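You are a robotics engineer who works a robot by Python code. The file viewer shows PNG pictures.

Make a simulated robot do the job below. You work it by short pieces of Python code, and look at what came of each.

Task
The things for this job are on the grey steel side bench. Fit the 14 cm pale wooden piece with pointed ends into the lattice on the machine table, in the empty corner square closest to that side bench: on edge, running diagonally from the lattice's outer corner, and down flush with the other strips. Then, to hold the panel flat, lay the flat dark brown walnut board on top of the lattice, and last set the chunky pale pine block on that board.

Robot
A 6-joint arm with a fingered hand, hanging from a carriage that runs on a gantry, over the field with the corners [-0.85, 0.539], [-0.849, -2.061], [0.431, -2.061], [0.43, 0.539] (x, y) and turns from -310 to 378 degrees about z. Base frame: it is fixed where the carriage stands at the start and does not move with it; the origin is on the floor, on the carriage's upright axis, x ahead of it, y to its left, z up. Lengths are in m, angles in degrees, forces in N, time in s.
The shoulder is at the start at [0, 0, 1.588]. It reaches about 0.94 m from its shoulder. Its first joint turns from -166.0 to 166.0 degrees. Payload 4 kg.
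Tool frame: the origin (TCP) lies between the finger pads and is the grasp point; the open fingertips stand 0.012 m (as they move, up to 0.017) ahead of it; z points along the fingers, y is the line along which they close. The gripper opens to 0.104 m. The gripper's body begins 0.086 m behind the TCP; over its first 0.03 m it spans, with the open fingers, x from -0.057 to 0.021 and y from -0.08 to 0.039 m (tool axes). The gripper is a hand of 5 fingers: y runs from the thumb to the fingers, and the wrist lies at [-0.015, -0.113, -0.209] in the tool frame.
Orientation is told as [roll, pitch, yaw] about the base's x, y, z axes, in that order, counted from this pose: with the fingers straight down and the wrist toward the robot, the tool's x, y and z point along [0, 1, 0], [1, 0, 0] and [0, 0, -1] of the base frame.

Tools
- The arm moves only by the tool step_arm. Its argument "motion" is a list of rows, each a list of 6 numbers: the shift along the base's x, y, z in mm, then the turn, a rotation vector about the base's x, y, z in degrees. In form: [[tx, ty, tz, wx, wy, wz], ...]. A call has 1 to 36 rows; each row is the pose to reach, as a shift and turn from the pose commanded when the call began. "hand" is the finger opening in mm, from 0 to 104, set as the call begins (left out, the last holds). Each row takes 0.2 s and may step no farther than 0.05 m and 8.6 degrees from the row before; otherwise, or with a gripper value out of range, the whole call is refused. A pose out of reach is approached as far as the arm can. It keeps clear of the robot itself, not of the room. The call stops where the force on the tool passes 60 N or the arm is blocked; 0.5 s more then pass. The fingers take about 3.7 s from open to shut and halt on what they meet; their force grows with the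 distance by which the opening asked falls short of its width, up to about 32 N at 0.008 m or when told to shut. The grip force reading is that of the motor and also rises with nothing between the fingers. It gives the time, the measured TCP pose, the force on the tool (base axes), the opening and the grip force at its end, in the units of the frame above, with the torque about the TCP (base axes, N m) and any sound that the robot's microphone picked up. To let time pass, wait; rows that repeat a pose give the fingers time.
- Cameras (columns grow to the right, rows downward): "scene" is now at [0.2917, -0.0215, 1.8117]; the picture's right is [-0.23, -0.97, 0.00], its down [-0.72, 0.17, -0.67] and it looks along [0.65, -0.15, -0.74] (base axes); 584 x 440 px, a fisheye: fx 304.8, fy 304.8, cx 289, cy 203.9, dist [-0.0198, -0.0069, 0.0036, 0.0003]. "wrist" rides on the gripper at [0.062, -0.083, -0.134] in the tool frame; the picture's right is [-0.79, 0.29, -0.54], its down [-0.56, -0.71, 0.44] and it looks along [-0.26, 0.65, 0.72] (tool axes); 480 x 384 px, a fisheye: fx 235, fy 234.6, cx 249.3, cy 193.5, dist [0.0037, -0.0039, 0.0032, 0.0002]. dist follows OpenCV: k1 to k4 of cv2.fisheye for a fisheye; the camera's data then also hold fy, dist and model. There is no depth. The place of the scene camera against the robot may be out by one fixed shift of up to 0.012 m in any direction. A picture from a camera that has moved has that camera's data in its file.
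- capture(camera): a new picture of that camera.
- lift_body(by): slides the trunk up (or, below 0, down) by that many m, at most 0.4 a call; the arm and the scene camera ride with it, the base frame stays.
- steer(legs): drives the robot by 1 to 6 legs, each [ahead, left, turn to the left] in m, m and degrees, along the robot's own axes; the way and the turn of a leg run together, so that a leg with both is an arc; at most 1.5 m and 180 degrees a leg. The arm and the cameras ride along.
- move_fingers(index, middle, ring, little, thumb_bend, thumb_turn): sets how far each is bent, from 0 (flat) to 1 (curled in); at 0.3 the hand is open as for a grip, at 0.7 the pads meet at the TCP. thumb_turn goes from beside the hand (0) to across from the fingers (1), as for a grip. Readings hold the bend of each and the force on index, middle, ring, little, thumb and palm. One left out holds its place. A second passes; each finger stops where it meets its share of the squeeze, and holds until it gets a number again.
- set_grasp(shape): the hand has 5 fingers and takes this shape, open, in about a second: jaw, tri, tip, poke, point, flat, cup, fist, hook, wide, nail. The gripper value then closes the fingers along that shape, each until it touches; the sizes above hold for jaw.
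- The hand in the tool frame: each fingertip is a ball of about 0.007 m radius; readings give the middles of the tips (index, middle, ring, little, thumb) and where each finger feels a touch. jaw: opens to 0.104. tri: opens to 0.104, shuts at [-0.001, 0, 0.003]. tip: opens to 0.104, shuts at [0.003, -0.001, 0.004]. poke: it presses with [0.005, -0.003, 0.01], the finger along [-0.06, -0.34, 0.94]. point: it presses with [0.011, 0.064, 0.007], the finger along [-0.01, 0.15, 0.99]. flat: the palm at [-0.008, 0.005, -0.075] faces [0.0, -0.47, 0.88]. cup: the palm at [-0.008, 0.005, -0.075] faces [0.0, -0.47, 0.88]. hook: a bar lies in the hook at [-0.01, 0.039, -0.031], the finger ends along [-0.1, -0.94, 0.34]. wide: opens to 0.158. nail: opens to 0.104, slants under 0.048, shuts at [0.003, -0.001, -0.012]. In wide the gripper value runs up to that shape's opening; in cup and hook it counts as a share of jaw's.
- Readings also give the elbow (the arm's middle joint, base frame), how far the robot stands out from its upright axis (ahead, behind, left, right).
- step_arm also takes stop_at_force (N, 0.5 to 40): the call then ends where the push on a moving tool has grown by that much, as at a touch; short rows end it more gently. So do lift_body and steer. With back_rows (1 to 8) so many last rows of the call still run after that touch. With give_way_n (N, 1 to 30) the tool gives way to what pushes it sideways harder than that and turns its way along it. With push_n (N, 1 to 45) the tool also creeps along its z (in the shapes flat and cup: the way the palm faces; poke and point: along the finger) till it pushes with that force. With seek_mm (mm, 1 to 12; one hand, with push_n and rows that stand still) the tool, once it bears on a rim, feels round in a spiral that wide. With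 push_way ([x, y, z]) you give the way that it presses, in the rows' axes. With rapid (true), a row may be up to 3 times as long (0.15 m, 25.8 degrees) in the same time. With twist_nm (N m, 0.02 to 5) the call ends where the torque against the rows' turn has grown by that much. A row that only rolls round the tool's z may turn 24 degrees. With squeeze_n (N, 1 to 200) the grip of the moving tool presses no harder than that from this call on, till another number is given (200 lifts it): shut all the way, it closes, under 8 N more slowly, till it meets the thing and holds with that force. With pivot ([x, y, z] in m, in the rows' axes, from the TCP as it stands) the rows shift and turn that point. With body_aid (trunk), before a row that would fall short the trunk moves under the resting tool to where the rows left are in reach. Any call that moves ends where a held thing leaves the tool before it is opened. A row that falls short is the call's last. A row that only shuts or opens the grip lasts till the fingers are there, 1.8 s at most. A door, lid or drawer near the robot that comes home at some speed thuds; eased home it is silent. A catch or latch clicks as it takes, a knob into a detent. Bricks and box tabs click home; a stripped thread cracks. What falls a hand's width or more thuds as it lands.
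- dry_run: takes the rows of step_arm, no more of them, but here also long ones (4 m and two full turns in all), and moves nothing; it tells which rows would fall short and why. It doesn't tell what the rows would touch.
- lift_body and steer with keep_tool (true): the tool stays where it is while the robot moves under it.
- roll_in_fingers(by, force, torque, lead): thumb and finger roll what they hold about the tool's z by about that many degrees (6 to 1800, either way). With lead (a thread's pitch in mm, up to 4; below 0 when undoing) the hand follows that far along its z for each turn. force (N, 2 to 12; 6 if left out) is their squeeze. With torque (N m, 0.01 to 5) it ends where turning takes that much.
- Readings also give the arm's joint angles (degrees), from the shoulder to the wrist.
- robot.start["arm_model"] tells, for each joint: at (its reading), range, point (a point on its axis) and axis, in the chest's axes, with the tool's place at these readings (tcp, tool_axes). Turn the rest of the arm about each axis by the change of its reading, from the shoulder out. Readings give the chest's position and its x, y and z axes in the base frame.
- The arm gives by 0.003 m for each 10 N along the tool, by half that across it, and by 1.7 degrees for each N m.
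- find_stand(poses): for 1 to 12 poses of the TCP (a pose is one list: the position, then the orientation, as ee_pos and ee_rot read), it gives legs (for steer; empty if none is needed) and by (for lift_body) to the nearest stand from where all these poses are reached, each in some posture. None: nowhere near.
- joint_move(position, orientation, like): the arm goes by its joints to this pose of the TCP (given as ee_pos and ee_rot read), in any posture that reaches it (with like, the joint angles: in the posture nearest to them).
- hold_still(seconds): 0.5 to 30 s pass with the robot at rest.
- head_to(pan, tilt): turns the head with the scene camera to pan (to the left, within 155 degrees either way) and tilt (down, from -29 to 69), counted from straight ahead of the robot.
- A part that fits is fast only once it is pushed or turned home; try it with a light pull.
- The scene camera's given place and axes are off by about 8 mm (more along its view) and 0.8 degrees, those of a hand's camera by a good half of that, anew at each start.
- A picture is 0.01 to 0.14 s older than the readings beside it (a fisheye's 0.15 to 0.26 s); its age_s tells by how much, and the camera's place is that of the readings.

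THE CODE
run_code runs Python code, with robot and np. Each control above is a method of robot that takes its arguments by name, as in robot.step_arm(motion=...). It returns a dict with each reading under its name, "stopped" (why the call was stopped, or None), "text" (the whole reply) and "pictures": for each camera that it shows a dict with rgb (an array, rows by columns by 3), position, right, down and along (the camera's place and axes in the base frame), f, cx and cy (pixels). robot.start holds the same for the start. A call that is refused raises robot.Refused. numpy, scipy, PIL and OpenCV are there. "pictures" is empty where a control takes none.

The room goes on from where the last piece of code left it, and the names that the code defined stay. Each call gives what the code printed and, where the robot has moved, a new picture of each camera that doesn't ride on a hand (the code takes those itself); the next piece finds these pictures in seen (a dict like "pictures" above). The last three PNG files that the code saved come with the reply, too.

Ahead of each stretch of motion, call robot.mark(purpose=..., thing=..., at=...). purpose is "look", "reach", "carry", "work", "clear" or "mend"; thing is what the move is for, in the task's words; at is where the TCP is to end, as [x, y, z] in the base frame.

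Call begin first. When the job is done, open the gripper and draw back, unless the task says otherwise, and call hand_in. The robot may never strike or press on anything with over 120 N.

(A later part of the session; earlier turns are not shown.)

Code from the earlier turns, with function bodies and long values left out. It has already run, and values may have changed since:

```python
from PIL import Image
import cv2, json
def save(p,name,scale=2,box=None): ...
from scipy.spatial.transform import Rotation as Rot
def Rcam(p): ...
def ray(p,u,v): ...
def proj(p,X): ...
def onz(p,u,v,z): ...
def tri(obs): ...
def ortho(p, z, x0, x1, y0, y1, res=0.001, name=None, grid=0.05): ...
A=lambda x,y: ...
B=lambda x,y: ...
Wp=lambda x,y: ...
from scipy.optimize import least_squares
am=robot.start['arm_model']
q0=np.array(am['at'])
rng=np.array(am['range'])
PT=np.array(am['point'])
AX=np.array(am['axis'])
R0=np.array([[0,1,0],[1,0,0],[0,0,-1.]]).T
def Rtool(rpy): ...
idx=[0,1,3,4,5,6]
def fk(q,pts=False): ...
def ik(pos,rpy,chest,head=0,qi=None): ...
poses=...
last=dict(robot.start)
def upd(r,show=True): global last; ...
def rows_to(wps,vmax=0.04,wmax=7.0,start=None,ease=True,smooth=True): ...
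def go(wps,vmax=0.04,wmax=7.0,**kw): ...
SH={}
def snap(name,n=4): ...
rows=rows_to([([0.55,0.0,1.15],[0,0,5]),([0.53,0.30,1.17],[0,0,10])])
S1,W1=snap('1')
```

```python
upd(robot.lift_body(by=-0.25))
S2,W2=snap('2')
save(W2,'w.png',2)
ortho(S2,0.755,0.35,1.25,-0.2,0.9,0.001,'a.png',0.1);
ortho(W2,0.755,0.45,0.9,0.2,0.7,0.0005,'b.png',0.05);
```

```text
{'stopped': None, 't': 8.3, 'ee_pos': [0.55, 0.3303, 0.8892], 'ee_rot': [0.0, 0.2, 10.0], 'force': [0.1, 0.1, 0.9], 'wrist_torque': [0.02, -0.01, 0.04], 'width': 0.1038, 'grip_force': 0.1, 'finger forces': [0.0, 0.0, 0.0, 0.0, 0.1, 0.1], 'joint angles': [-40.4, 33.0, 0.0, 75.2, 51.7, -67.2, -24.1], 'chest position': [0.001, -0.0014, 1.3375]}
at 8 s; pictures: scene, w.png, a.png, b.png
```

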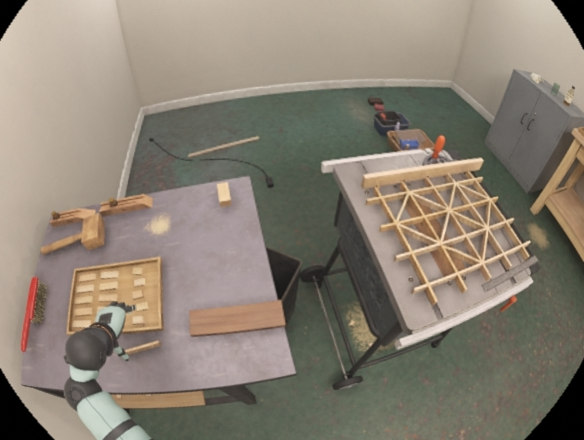

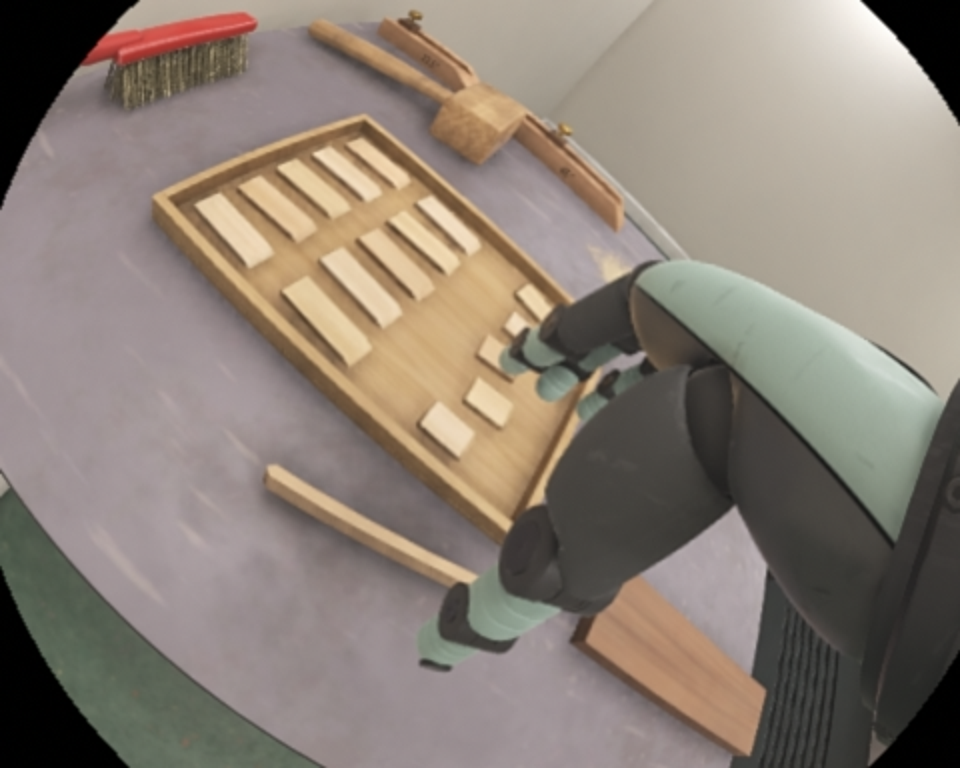

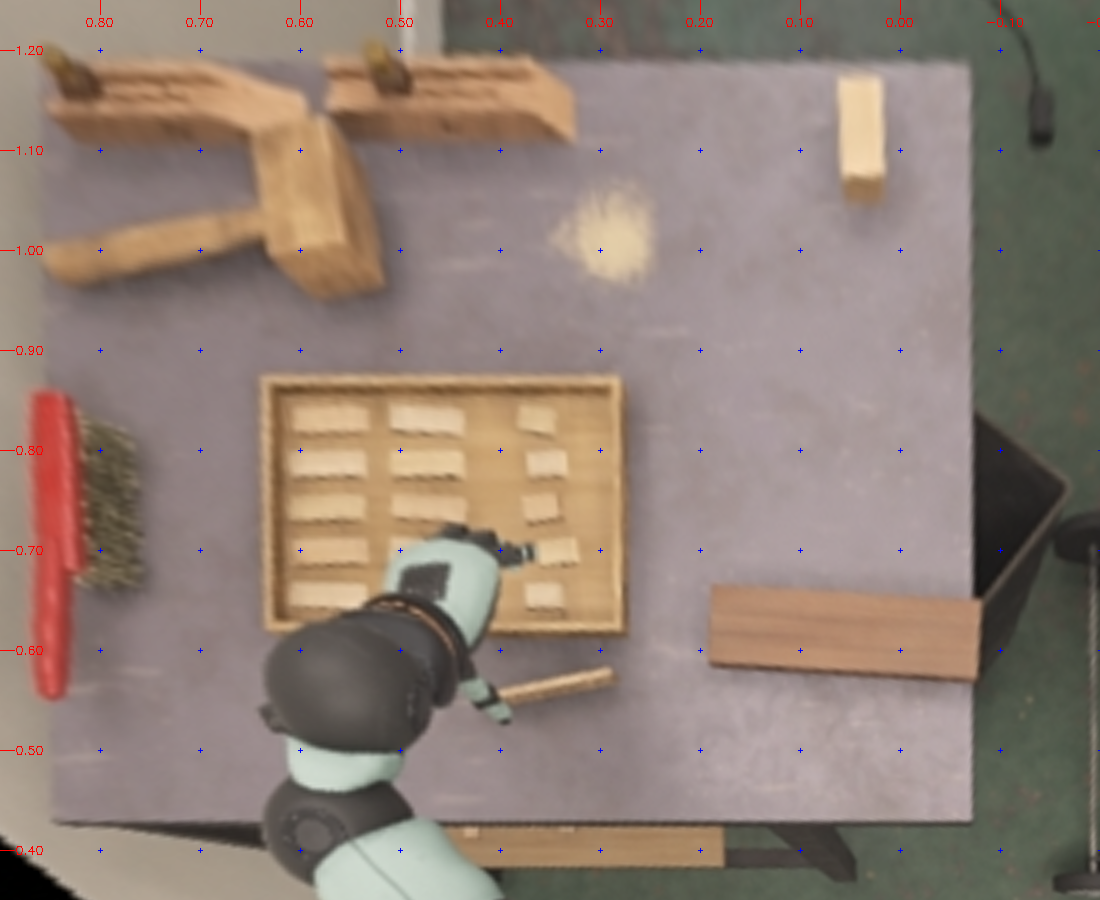

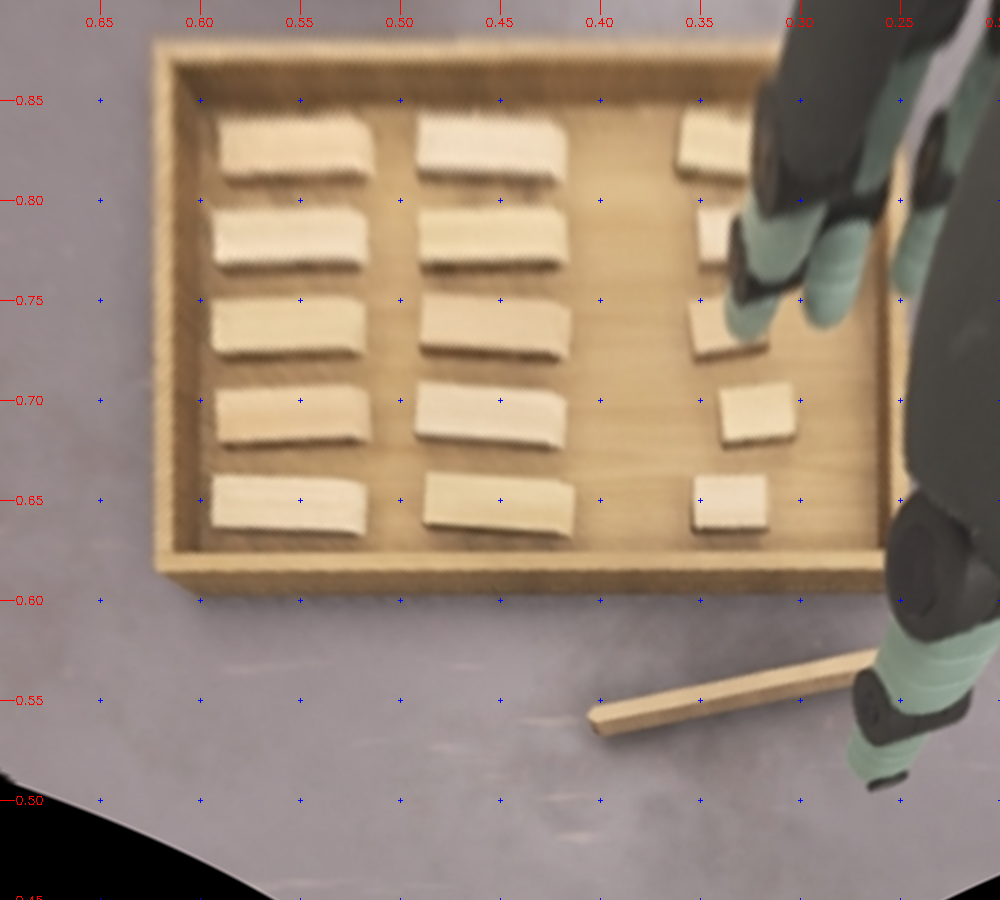

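```python
CAL={'scene':np.zeros(6),'wrist':np.zeros(6)}; DP={}
def corr(p,c):
    R=Rcam(p); U,_,Vt=np.linalg.svd(R); R=U@Vt
    q=dict(p); q['position']=p['position']+R@c[:3]; R2=R@Rot.from_rotvec(c[3:]).as_matrix()
    q['right'],q['down'],q['along']=R2.T; return q
def cam(n,c): return corr(SH[n][c],CAL[c]+DP.get((n,c),0))
def patch(p,X,h,res):
    return ortho(p,X[2],X[0]-h-res/2,X[0]+h,X[1]-h-res/2,X[1]+h,res).astype(np.float32)
def match(pr,pt,X,h=0.025,s=0.022,res=0.001,blur=1.5):
    a=cv2.GaussianBlur(patch(pr,X,h,res),(0,0),blur); b=cv2.GaussianBlur(patch(pt,X,h+s,res),(0,0),blur)
    m=cv2.matchTemplate(b,a,cv2.TM_CCOEFF_NORMED); _,mx,_,(c,r)=cv2.minMaxLoc(m)
    if not(0<r<m.shape[0]-1 and 0<c<m.shape[1]-1): return None,0
    dr=0.5*(m[r-1,c]-m[r+1,c])/(m[r-1,c]-2*m[r,c]+m[r+1,c]); dc=0.5*(m[r,c-1]-m[r,c+1])/(m[r,c-1]-2*m[r,c]+m[r,c+1])
    Y=np.array(X)+[-(r+dr-(m.shape[0]-1)/2)*res,-(c+dc-(m.shape[1]-1)/2)*res,0]
    return proj(pt,Y),mx
# rough manual ties
OBS={}
OBS['t_fl']=[('0','scene',*A(222,404)),('1','wrist',*Wp(299,265)),('2','wrist',*Wp(366,115))]
OBS['t_nl']=[('0','scene',*A(218,626)),('1','wrist',*Wp(160,367)),('2','wrist',*Wp(153,197))]
OBS['t_fr']=[('0','scene',*A(527,367)),('1','wrist',*Wp(481,432)),('0','wrist',*Wp(157,140))]
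OBS['t_nr']=[('0','scene',*A(549,605)),('1','wrist',*Wp(385,577)),('0','wrist',*Wp(30,226))]
OBS['p1']=[('0','scene',*A(465,576)),('1','wrist',*Wp(345,509)),('2','wrist',*Wp(447,429)),('0','wrist',*Wp(25,187))]
OBS['p2']=[('0','scene',*A(475,531)),('1','wrist',*Wp(375,490)),('2','wrist',*Wp(490,402)),('0','wrist',*Wp(52,175))]
OBS['b_nr']=[('0','scene',*A(941,591)),('0','wrist',*Wp(183,404)),('1','wrist',*Wp(581,739)),('2','wrist',*Wp(751,755))]
OBS['b_fr']=[('0','scene',*A(929,511)),('0','wrist',*Wp(225,356)),('1','wrist',*Wp(600,693)),('2','wrist',*Wp(766,689))]
OBS['n1']=[('0','scene',*B(740,642)),('0','wrist',*Wp(655,655))]
OBS['n2']=[('0','scene',*B(785,485)),('0','wrist',*Wp(710,600))]
SIG={k:1.0 for k in OBS}
def bundle(OBS,show=True,pn=(0.0005,0.0015)):
    names=list(OBS); shots=sorted({(n,c) for k in names for n,c,_,_ in OBS[k]})
    X0=np.array([tri([(cam(n,c),u,v) for n,c,u,v in OBS[k]])[0] for k in names])
    ob={s:[(i,u,v,SIG.get(k,0.3)) for i,k in enumerate(names) for n,c,u,v in OBS[k] if (n,c)==s] for s in shots}
    ob={s:np.array(v) for s,v in ob.items()}
    ns=len(shots)
    def f(x):
        cal={'scene':x[:6],'wrist':x[6:12]}; dp=x[12:12+6*ns].reshape(-1,6); X=x[12+6*ns:].reshape(-1,3)
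        r=[x[:3]/0.008,x[3:6]/0.01,x[6:9]/0.004,x[9:12]/0.006,(dp[:,:3]/pn[0]).ravel(),(dp[:,3:]/pn[1]).ravel()]
        for j,s in enumerate(shots):
            o=ob[s]; p=corr(SH[s[0]][s[1]],cal[s[1]]+dp[j])
            r.append(((proj(p,X[o[:,0].astype(int)])-o[:,1:3])/o[:,3:4]).ravel())
        return np.concatenate(r)
    x0=np.r_[CAL['scene'],CAL['wrist'],np.zeros(6*ns),X0.ravel()]
    r=least_squares(f,x0,loss='soft_l1',f_scale=2.0,x_scale=0.01)
    x=r.x; CAL['scene']=x[:6]; CAL['wrist']=x[6:12]
    for j,s in enumerate(shots): DP[s]=x[12+6*j:18+6*j]
    X=dict(zip(names,x[12+6*ns:].reshape(-1,3)))
    sd=np.sqrt(np.diag(np.linalg.inv(r.jac.T@r.jac)))
    print('scene',x[:3]*1000,np.degrees(x[3:6]),'sd',sd[:3]*1000); print('wrist',x[6:9]*1000,np.degrees(x[9:12]),'sd',sd[6:9]*1000,np.degrees(sd[9:12]),'rms',np.sqrt(np.mean(r.fun**2)))
    if show:
        for k in names: print(k,X[k],[ (n+c[0],np.round(proj(cam(n,c),X[k])-[u,v],1).tolist()) for n,c,u,v in OBS[k]])
    return X
X=bundle(OBS)
ims=[ortho(cam(n,c),0.745,0.4,1.25,-0.15,0.9,0.0018) for n,c in [('0','scene'),('2','scene'),('0','wrist'),('1','wrist'),('2','wrist'),('1','scene')]]
Image.fromarray(np.vstack([np.hstack(ims[:2]),np.hstack(ims[2:4]),np.hstack(ims[4:])])).save('a.png')
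```

```text
scene [1.1553 4.2286 4.1136] [-0.2749  0.4055 -0.2382] sd [6.5513 6.8354 6.0229]
wrist [ 0.3764 -1.7205 -0.6653] [-0.0904  0.3444  0.1362] sd [3.78   3.9367 3.8343] [0.2638 0.2815 0.1476] rms 0.28251509128995705
t_fl [0.8397 0.5964 0.7837] [('0s', [0.9, -0.1]), ('1w', [0.3, 0.1]), ('2w', [-0.4, -0.4])]
t_nl [0.6033 0.5983 0.781 ] [('0s', [-0.0, -0.2]), ('1w', [-0.2, 0.1]), ('2w', [0.0, 0.0])]
t_fr [0.8424 0.2602 0.781 ] [('0s', [0.1, -0.1]), ('1w', [0.0, -0.0]), ('0w', [-0.1, 0.1])]
t_nr [0.6022 0.2588 0.7798] [('0s', [-0.2, -0.0]), ('1w', [-0.4, 0.5]), ('0w', [0.6, -0.3])]
p1 [0.6385 0.3377 0.774 ] [('0s', [-0.1, 0.3]), ('1w', [0.1, 0.0]), ('2w', [0.1, -0.2]), ('0w', [-0.1, 0.4])]
p2 [0.6808 0.3244 0.7747] [('0s', [-0.1, 0.4]), ('1w', [0.2, -0.2]), ('2w', [0.1, -0.1]), ('0w', [-0.1, 0.3])]
b_nr [ 0.5573 -0.0808  0.7828] [('0s', [0.4, -0.1]), ('0w', [0.3, -0.5]), ('1w', [-0.6, 0.1]), ('2w', [0.1, 0.3])]
b_fr [ 0.6317 -0.0838  0.7821] [('0s', [-0.6, 0.2]), ('0w', [0.2, 0.2]), ('1w', [0.1, -0.4]), ('2w', [0.1, 0.2])]
n1 [ 0.5288 -0.6672  0.8869] [('0s', [0.1, 0.1]), ('0w', [0.0, -0.1])]
n2 [ 0.6369 -0.7771  0.8829] [('0s', [-0.2, -0.2]), ('0w', [0.0, 0.2])]
at 8 s; pictures: a.png
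```

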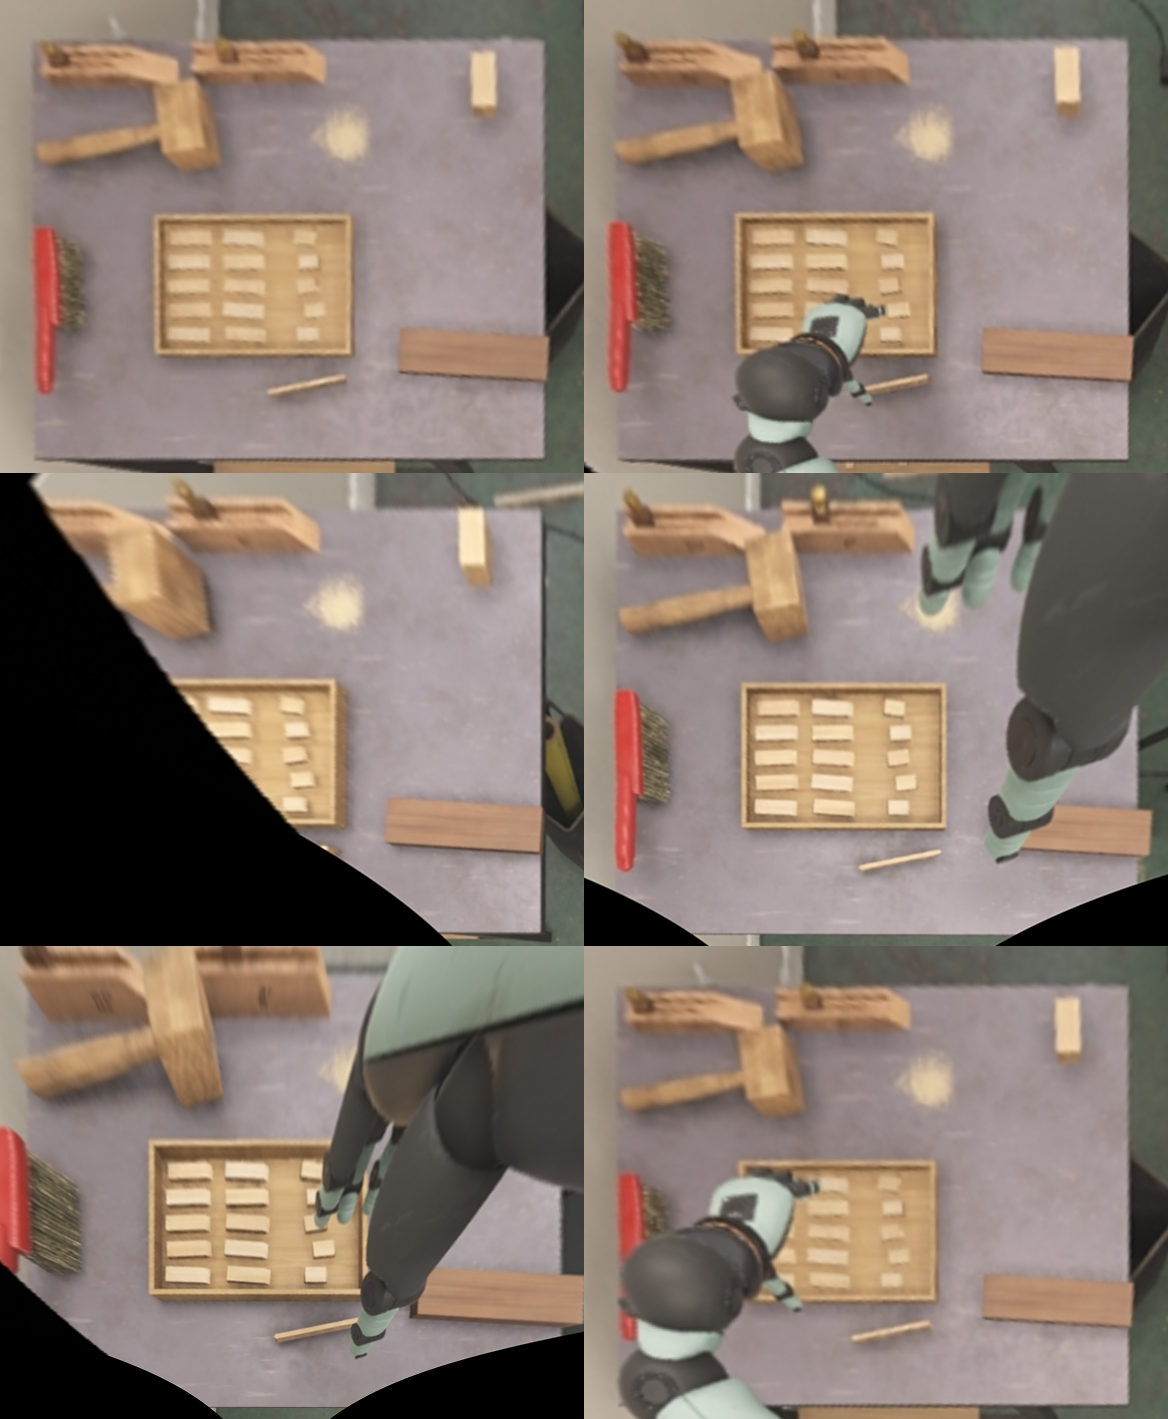

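```python
def addpt(name,ref,Xg,others,h=0.025,s=0.012,res=0.001,blur=1.5,th=0.8):
    pr=cam(*ref); o=[(*ref,*proj(pr,Xg))]; sc=[]
    for n,c in others:
        uv,mx=match(pr,cam(n,c),Xg,h,s,res,blur); sc.append(round(mx,2))
        if uv is not None and mx>th: o.append((n,c,*uv))
    if len(o)>=2: OBS[name]=o
    return sc
oth=[('0','scene'),('1','scene'),('2','scene'),('0','wrist'),('2','wrist')]
w1=cam('1','wrist')
pcs=[(211,382),(237,361),(262,340),(286,322),(310,307),(272,444),(293,417),(318,395),(339,374),(359,354),(345,509),(375,490),(387,457),(407,435),(419,408)]
for i,uv in enumerate(pcs):
    addpt('pc%d'%i,('1','wrist'),onz(w1,*Wp(*uv),0.774),oth,h=0.045 if i<10 else 0.027,th=0.82)
for k in('p1','p2','n1','n2'): OBS.pop(k)
print(addpt('dust',('0','wrist'),onz(cam('0','wrist'),*Wp(215,113),0.762),[('0','scene'),('1','scene'),('2','scene')],h=0.06,s=0.02))
s1=cam('1','scene')
for i in range(4):
    for j in range(5):
        Xg=np.array([0.533+0.1087*i,-0.455-0.107*j,0.88]); Xg=onz(s1,*proj(S1,Xg),0.885)
        addpt('L%d%d'%(i,j),('1','scene'),Xg,[('0','scene'),('2','scene'),('0','wrist')],h=0.025,th=0.75); SIG['L%d%d'%(i,j)]=0.5
X=bundle(OBS)
def draw(p,pts,name,scale=4,box=None,lines=(),rad=2):
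    im=Image.fromarray(p['rgb']); box=box or (0,0,im.width,im.height); im=im.crop(box)
    im=np.array(im.resize((im.width*scale,im.height*scale),Image.BICUBIC))
    tf=lambda X:((proj(p,X)-box[:2]+0.5)*scale-0.5)
    for P in pts:
        cv2.circle(im,tuple(np.round(tf(P)).astype(int).tolist()),rad,(255,0,0),-1)
    for L in lines:
        a,b=L[:2]; col=L[2] if len(L)>2 else (255,0,0)
        cv2.polylines(im,[np.round(tf(np.linspace(a,b,20))*16).astype(np.int32)],False,col,1,cv2.LINE_AA,4)
    Image.fromarray(im).save(name)
def t2b(st,P): return np.array(st['ee_pos'])+np.asarray(P)@Rtool(st['ee_rot']).T
w2=cam('2','wrist'); draw(w2,t2b(w2['state'],w2['state']['fingertips']),'a.png',5,(120,140,340,350))
ortho(w1,0.785,0.48,0.63,0.24,0.44,0.0002,'b.png',0.02);ortho(w2,0.785,0.48,0.63,0.24,0.44,0.0002,'c.png',0.02);
```

```text
[1.0, 0.99, 0.99]
scene [0.23   0.0089 1.7186] [-0.2857  0.5332 -0.2699] sd [4.4546 4.6313 3.675 ]
wrist [ 0.298  -1.4231  0.6004] [0.0765 0.4894 0.0841] sd [3.615  3.6607 3.6125] [0.204  0.1772 0.12  ] rms 0.6106475349890513
t_fl [0.8428 0.5971 0.7826] [('0s', [0.8, -0.1]), ('1w', [0.1, -0.0]), ('2w', [-0.3, -0.3])]
t_nl [0.6054 0.5986 0.7793] [('0s', [0.1, -0.1]), ('1w', [-0.5, 0.1]), ('2w', [0.3, 0.0])]
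t_fr [0.8454 0.2598 0.7805] [('0s', [-0.1, -0.1]), ('1w', [-0.0, 0.1]), ('0w', [0.1, -0.0])]
t_nr [0.6048 0.2581 0.7785] [('0s', [-0.2, -0.1]), ('1w', [-0.5, 0.6]), ('0w', [0.7, -0.4])]
b_nr [ 0.5596 -0.0821  0.7821] [('0s', [0.1, -0.2]), ('0w', [0.4, -0.4]), ('1w', [-0.7, 0.6]), ('2w', [0.1, 0.1])]
b_fr [ 0.6342 -0.0851  0.7816] [('0s', [-0.9, 0.1]), ('0w', [0.4, 0.3]), ('1w', [0.0, 0.0]), ('2w', [0.1, 0.1])]
pc0 [0.6428 0.5463 0.7713] [('1w', [0.3, 0.0]), ('0s', [0.1, 0.0]), ('2w', [-0.2, -0.0])]
pc1 [0.6849 0.5462 0.7702] [('1w', [0.0, 0.0]), ('0s', [-0.1, 0.0]), ('2s', [0.1, 0.0]), ('2w', [0.0, -0.0])]
pc2 [0.7287 0.5469 0.7699] [('1w', [0.0, 0.0]), ('0s', [-0.1, 0.0]), ('2s', [0.0, -0.0]), ('2w', [-0.0, 0.0])]
pc3 [0.7716 0.5459 0.7697] [('1w', [0.0, 0.1]), ('0s', [-0.2, -0.0]), ('2s', [-0.0, -0.1]), ('2w', [-0.0, 0.0])]
pc4 [0.8128 0.5417 0.7709] [('1w', [-0.1, 0.2]), ('0s', [-0.1, -0.2]), ('2s', [0.1, -0.1]), ('2w', [-0.0, -0.1])]
pc5 [0.6412 0.4454 0.7725] [('1w', [0.1, 0.0]), ('0s', [-0.0, 0.0]), ('1s', [-0.1, -0.0]), ('2w', [-0.0, 0.0])]
pc6 [0.6836 0.4501 0.7713] [('1w', [0.1, 0.1]), ('0s', [0.1, 0.0]), ('1s', [0.1, -0.0]), ('2w', [-0.1, -0.1])]
pc7 [0.7274 0.4481 0.7709] [('1w', [0.0, 0.1]), ('0s', [0.1, 0.0]), ('1s', [0.1, -0.1]), ('2w', [-0.0, -0.1])]
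pc8 [0.7691 0.4488 0.7714] [('1w', [-0.0, 0.1]), ('0s', [0.1, 0.0]), ('2s', [0.2, 0.0]), ('2w', [-0.0, -0.2])]
pc9 [0.8133 0.4499 0.7708] [('1w', [0.2, -0.0]), ('0s', [0.0, -0.3]), ('2s', [0.1, -0.2]), ('0w', [-0.6, -0.3]), ('2w', [-0.2, 0.2])]
pc10 [0.6413 0.3376 0.7742] [('1w', [-0.0, -0.1]), ('0s', [0.0, 0.1]), ('1s', [0.2, 0.1]), ('2s', [-0.0, 0.1]), ('2w', [0.0, -0.0])]
pc11 [0.6835 0.3233 0.7732] [('1w', [0.1, 0.2]), ('0s', [0.1, 0.0]), ('1s', [0.2, -0.0]), ('2s', [-1.1, 0.3]), ('0w', [0.2, 0.4]), ('2w', [0.1, -0.3])]
pc12 [0.7264 0.3375 0.775 ] [('1w', [-0.1, -0.2]), ('0s', [0.4, 0.0]), ('1s', [-0.2, 0.1]), ('2s', [0.6, -0.1]), ('0w', [-0.2, -0.2])]
pc13 [0.7688 0.3351 0.7744] [('1w', [-0.1, -0.2]), ('0s', [0.4, 0.1]), ('1s', [0.5, 0.0]), ('2s', [-0.4, -0.0]), ('0w', [-0.0, -0.1])]
pc14 [0.815  0.3469 0.7691] [('1w', [-0.8, -0.6]), ('0s', [-0.7, 0.0]), ('1s', [-0.5, -0.0]), ('2s', [-0.2, 0.0]), ('0w', [0.3, 0.3]), ('2w', [0.9, 2.0])]
dust [0.9959 0.2716 0.7619] [('0w', [0.3, -0.1]), ('0s', [-0.1, 0.1]), ('1s', [-0.1, 0.1]), ('2s', [0.1, 0.1])]
L00 [ 0.5277 -0.467   0.8742] [('1s', [-0.1, -0.1]), ('2s', [0.1, 0.0])]
L01 [ 0.527  -0.574   0.8765] [('1s', [-0.0, -0.0]), ('2s', [-0.0, -0.1]), ('0w', [-0.0, 0.1])]
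L02 [ 0.5259 -0.6796  0.8803] [('1s', [-0.0, 0.0]), ('0s', [-0.1, -0.1]), ('2s', [0.0, -0.1]), ('0w', [-0.0, 0.1])]
L03 [ 0.5255 -0.7864  0.8816] [('1s', [-0.0, 0.0]), ('0s', [-0.0, -0.0]), ('2s', [0.1, -0.0]), ('0w', [-0.0, 0.0])]
L04 [ 0.5246 -0.8936  0.8824] [('1s', [0.0, 0.1]), ('0s', [0.1, 0.1]), ('2s', [0.0, -0.1]), ('0w', [-0.0, -0.1])]
L10 [ 0.6349 -0.4646  0.8791] [('1s', [-0.0, -0.0]), ('2s', [0.0, 0.0])]
L11 [ 0.6349 -0.5722  0.8789] [('1s', [-0.0, 0.0]), ('0s', [-0.0, -0.1]), ('2s', [0.1, 0.0])]
L12 [ 0.6341 -0.6796  0.8806] [('1s', [0.1, 0.0]), ('0s', [0.0, 0.1]), ('2s', [-0.3, -0.2]), ('0w', [0.0, 0.1])]
L13 [ 0.6338 -0.7858  0.8819] [('1s', [-0.0, 0.0]), ('0s', [-0.1, -0.1]), ('2s', [0.0, -0.0]), ('0w', [-0.0, 0.1])]
L14 [ 0.6334 -0.8933  0.8826] [('1s', [0.1, 0.1]), ('0s', [0.1, 0.1]), ('2s', [-0.0, -0.0]), ('0w', [-0.0, -0.1])]
L20 [ 0.7423 -0.4635  0.8816] [('1s', [-0.0, -0.1]), ('0s', [-0.1, 0.1]), ('2s', [0.1, 0.0])]
L21 [ 0.7411 -0.5697  0.8834] [('1s', [0.0, 0.0]), ('0s', [0.1, 0.1]), ('2s', [-0.1, -0.1])]
L22 [ 0.7417 -0.6774  0.8823] [('1s', [-0.0, 0.1]), ('0s', [-0.1, -0.1]), ('2s', [0.1, 0.0])]
L23 [ 0.743  -0.7855  0.8816] [('1s', [-0.1, -0.1]), ('0s', [-0.0, -0.0]), ('2s', [0.1, 0.1]), ('0w', [-0.0, -0.0])]
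L24 [ 0.7419 -0.8926  0.8826] [('1s', [0.0, 0.0]), ('0s', [0.1, 0.0]), ('2s', [-0.1, 0.0]), ('0w', [-0.0, -0.1])]
L30 [ 0.8495 -0.463   0.8825] [('1s', [0.0, -0.0]), ('0s', [-0.1, 0.0]), ('2s', [0.1, 0.0])]
L31 [ 0.8489 -0.5689  0.8842] [('1s', [-0.0, -0.1]), ('0s', [-0.1, 0.0]), ('2s', [0.1, 0.0])]
L32 [ 0.8487 -0.676   0.8842] [('1s', [0.0, 0.0]), ('0s', [0.0, 0.0]), ('2s', [-0.1, -0.0])]
L33 [ 0.8499 -0.7835  0.8833] [('1s', [-0.1, -0.0]), ('0s', [0.0, -0.0]), ('2s', [0.1, 0.0])]
L34 [ 0.8484 -0.8898  0.8853] [('1s', [0.1, 0.0]), ('0s', [0.0, 0.0]), ('2s', [-0.1, -0.0])]
at 8 s; pictures: a.png, b.png, c.png
```

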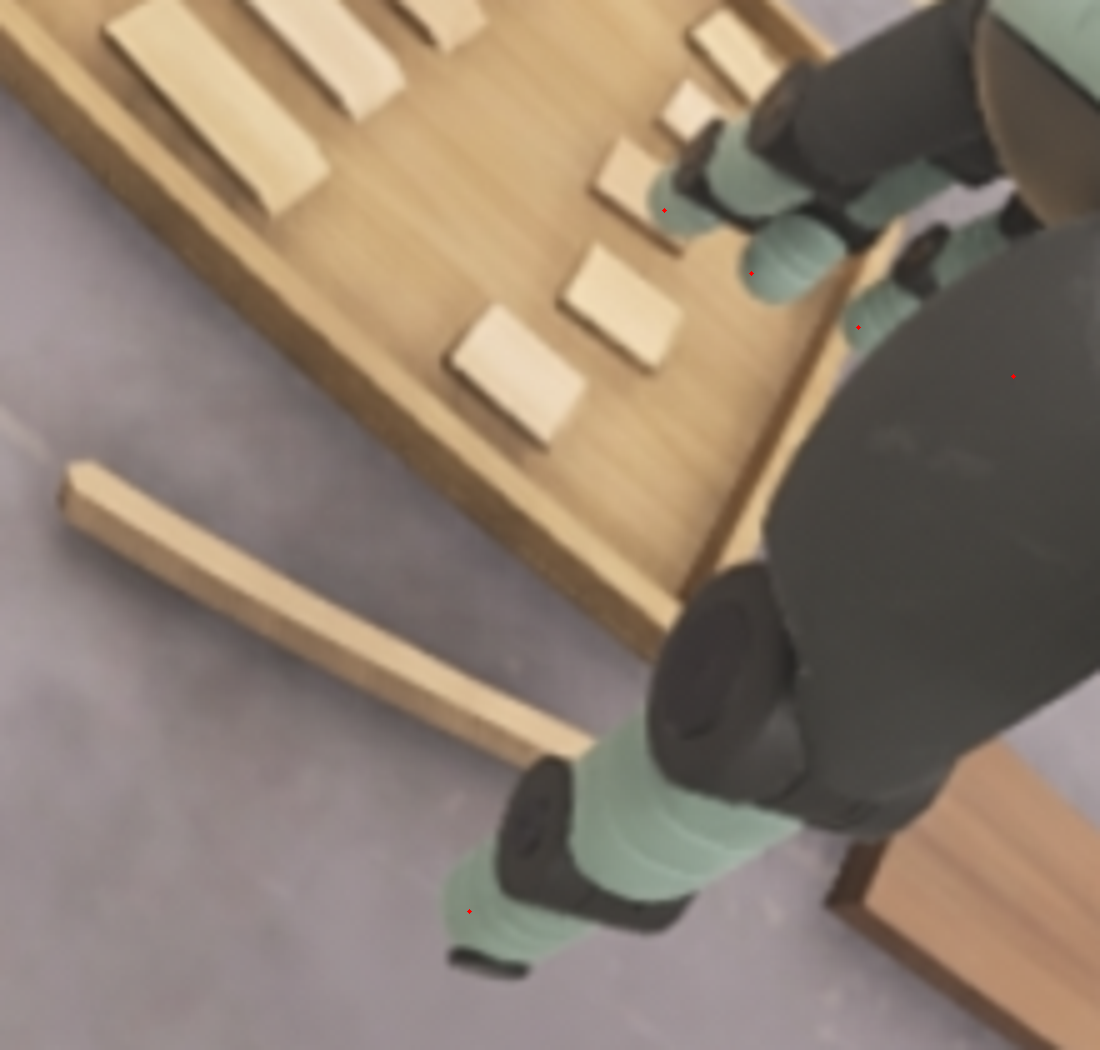

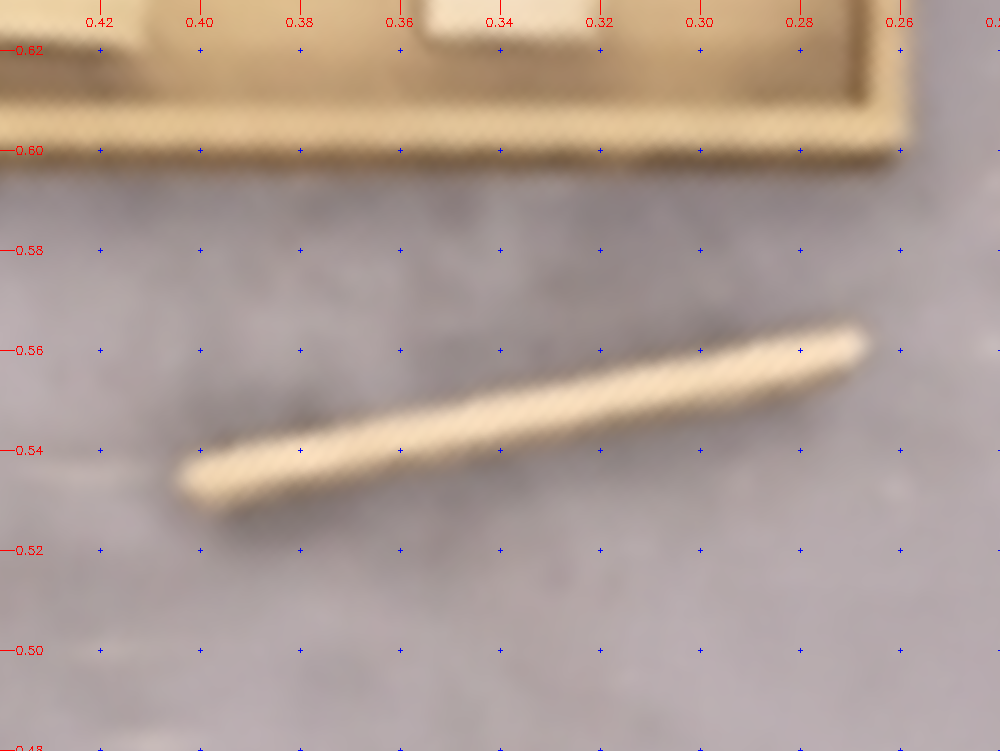

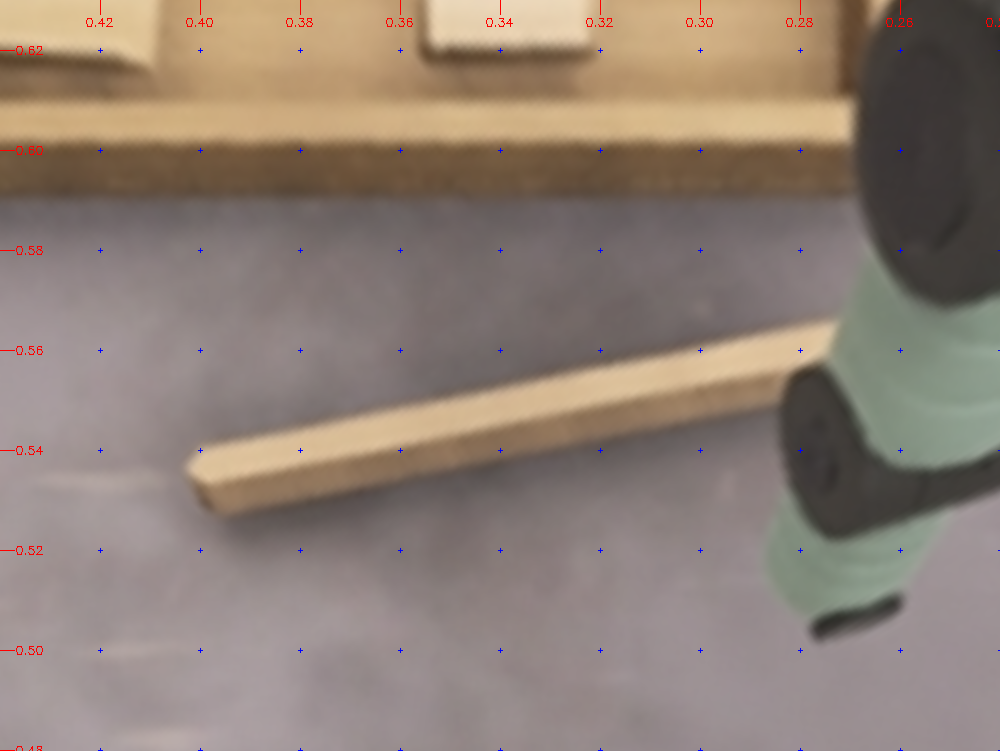

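```python
r=upd(robot.set_grasp(shape='tri')); print(r['fingertips'],r['bend'])
r=go([([0.548,0.338,0.825],[0,0,11])],vmax=0.012,hand=32); print(r['fingertips'],r['bend'])
S3,W3=snap('3')
w3=cam('3','wrist'); draw(w3,t2b(last,last['fingertips']),'a.png',5,(120,140,340,350))
save(W3,'w.png',2)
ortho(w3,0.785,0.48,0.63,0.24,0.44,0.0002,'b.png',0.02);
```

```text
{'stopped': None, 't': 9.2, 'ee_pos': [0.55, 0.3304, 0.889], 'ee_rot': [0.0, 0.3, 10.0], 'force': [-0.1, 0.8, -0.1], 'wrist_torque': [-0.02, 0.01, -0.01], 'width': 0.1039, 'grip_force': 0.2, 'finger forces': [0.0, 0.0, 0.0, 0.1, 0.1, 0.0], 'joint angles': [-40.5, 33.0, 0.0, 75.1, 51.6, -67.2, -24.0], 'chest position': [-0.0002, 0.0002, 1.338]}
[[0.0105, 0.0581, 0.0031], [-0.0094, 0.0588, 0.0038], [-0.0259, -0.0075, -0.0489], [-0.0419, -0.0104, -0.0572], [0.0001, -0.0595, 0.0022]] [0.3, 0.3, 0.91, 0.93, 0.3, 0.98]
{'stopped': None, 't': 11.2, 'ee_pos': [0.5466, 0.3371, 0.8265], 'ee_rot': [0.1, -0.2, 10.8], 'force': [0.1, -1.2, 0.1], 'wrist_torque': [0.0, -0.01, -0.01], 'width': 0.0322, 'grip_force': 0.1, 'finger forces': [0.0, 0.0, 0.0, 0.0, 0.0, 0.0], 'joint angles': [-39.3, 29.5, 0.0, 68.2, 34.5, -59.6, -7.1], 'chest position': [-0.0002, 0.0002, 1.338]}
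[[0.008, 0.0227, 0.0036], [-0.0098, 0.0231, 0.0039], [-0.0252, -0.0072, -0.0541], [-0.0422, -0.0104, -0.0618], [0.0001, -0.0237, 0.003]] [0.58, 0.58, 0.95, 0.96, 0.57, 1.0]
at 11 s; pictures: scene, a.png, w.png, b.png
```

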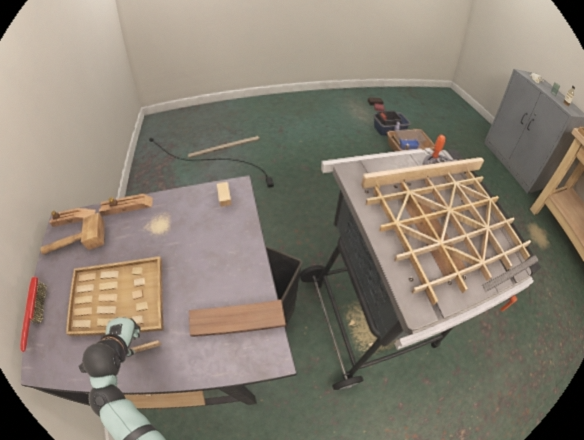

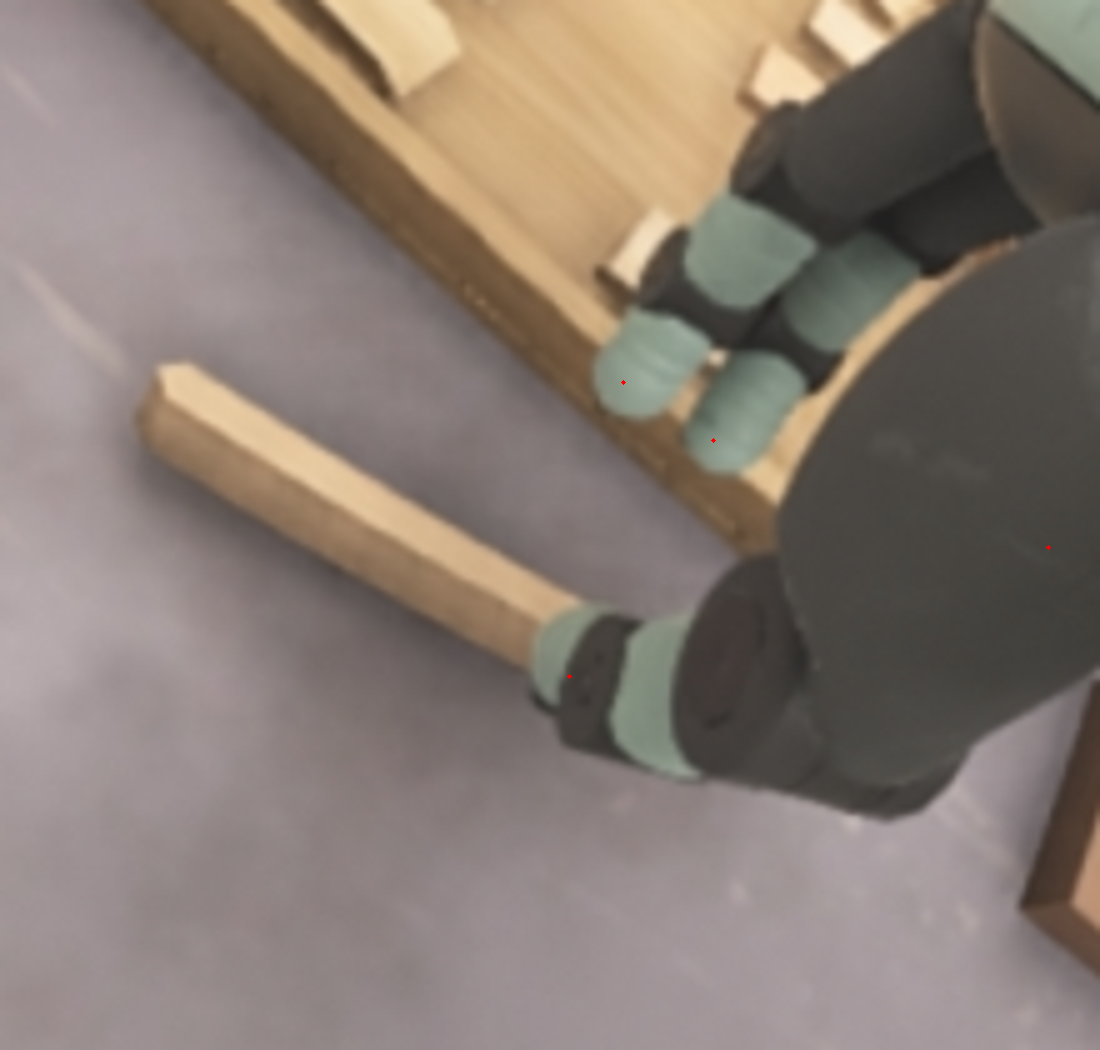

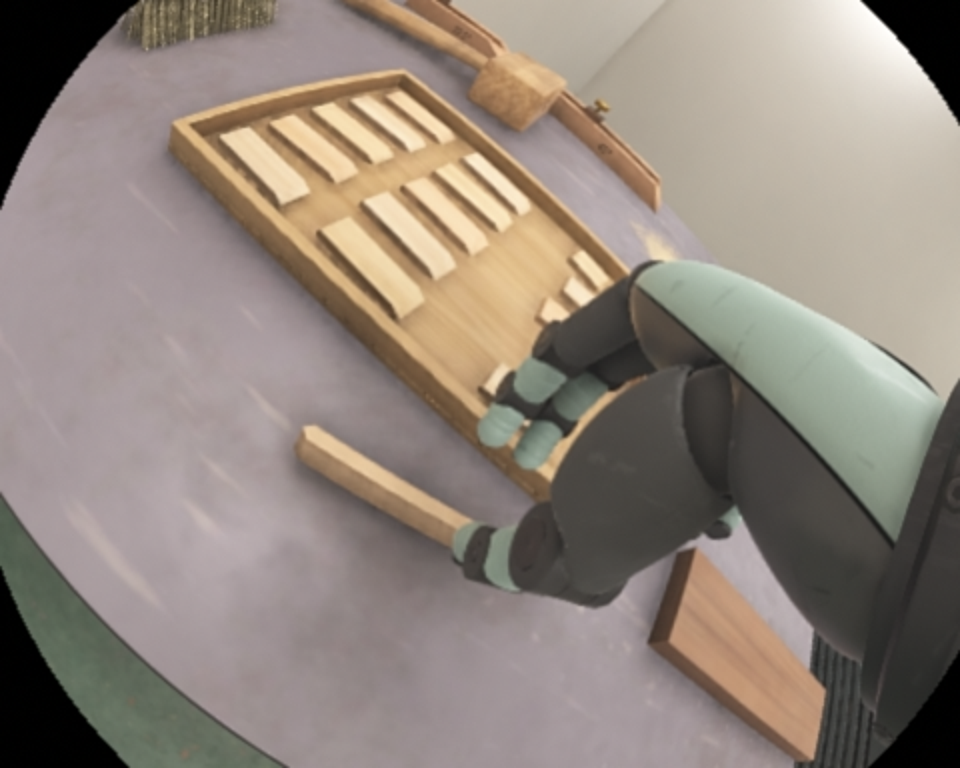

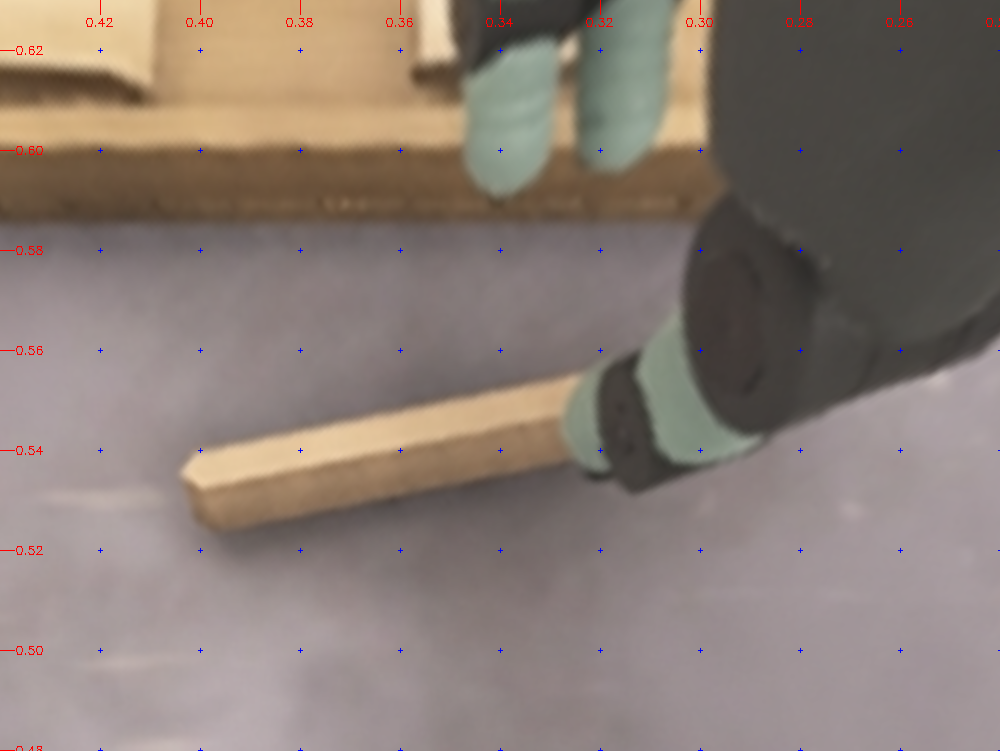

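```python
save(W3,'a.png',16,(135,200,195,250))
w2=cam('2','wrist')
for k in [k for k in OBS if k.startswith('pc')][:10]:
    uv,mx=match(cam('1','wrist'),cam('3','wrist'),X[k],0.045,0.012)
    if mx>0.8: OBS[k].append(('3','wrist',*uv))
for k in ('pc14','pc11','pc12'): OBS.pop(k,None)
for i,uv in enumerate([(265,403),(218,475),(197,515),(90,528),(140,588),(172,345)]):
    print(addpt('sc%d'%i,('3','wrist'),onz(w3,*Wp(*uv),0.761),[('2','wrist'),('1','wrist')],h=0.014,s=0.006,res=0.0005,blur=2,th=0.7))
X=bundle(OBS,False)
for k in X:
    if k.startswith('sc'): print(k,X[k])
def piece_lines(c,yaw,L=0.14,T=0.008,H=0.024,R=None):
    R=Rot.from_euler('z',yaw,degrees=True).as_matrix() if R is None else R
    o=np.array([[0,L/2],[T/2,L/2-T/2],[T/2,-L/2+T/2],[0,-L/2],[-T/2,-L/2+T/2],[-T/2,L/2-T/2]])
    top=np.c_[o,np.zeros(6)]@R.T+c; bot=np.c_[o,np.full(6,-H)]@R.T+c
    return [(top[i],top[(i+1)%6]) for i in range(6)]+[(bot[i],bot[(i+1)%6],(0,0,255)) for i in (3,4,5)]+[(top[i],bot[i],(0,160,0)) for i in (0,5,4,3)]
draw(cam('3','wrist'),[],'b.png',9,(135,195,255,295),piece_lines([0.549,0.335,0.785],11.3))
```

```text
[0.94, 0.85]
[0.98, 0.96]
[0.97, 0.97]
[0.98, 0.95]
[0.98, 0.88]
[0.98, 0.87]
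scene [0.2828 0.2829 2.2016] [-0.4066  0.4551 -0.2823] sd [4.4406 4.6274 3.6727]
wrist [ 0.2496 -0.6592  0.0656] [0.0815 0.2461 0.1169] sd [3.6136 3.589  3.6004] [0.1864 0.1421 0.1204] rms 0.3822755294978344
sc0 [0.5395 0.4271 0.7618]
sc1 [0.5017 0.4193 0.7556]
sc2 [0.4827 0.4144 0.7537]
sc3 [0.4443 0.443  0.7555]
sc4 [0.4429 0.4115 0.7563]
sc5 [0.5266 0.4791 0.7583]
at 11 s; pictures: a.png, b.png
```

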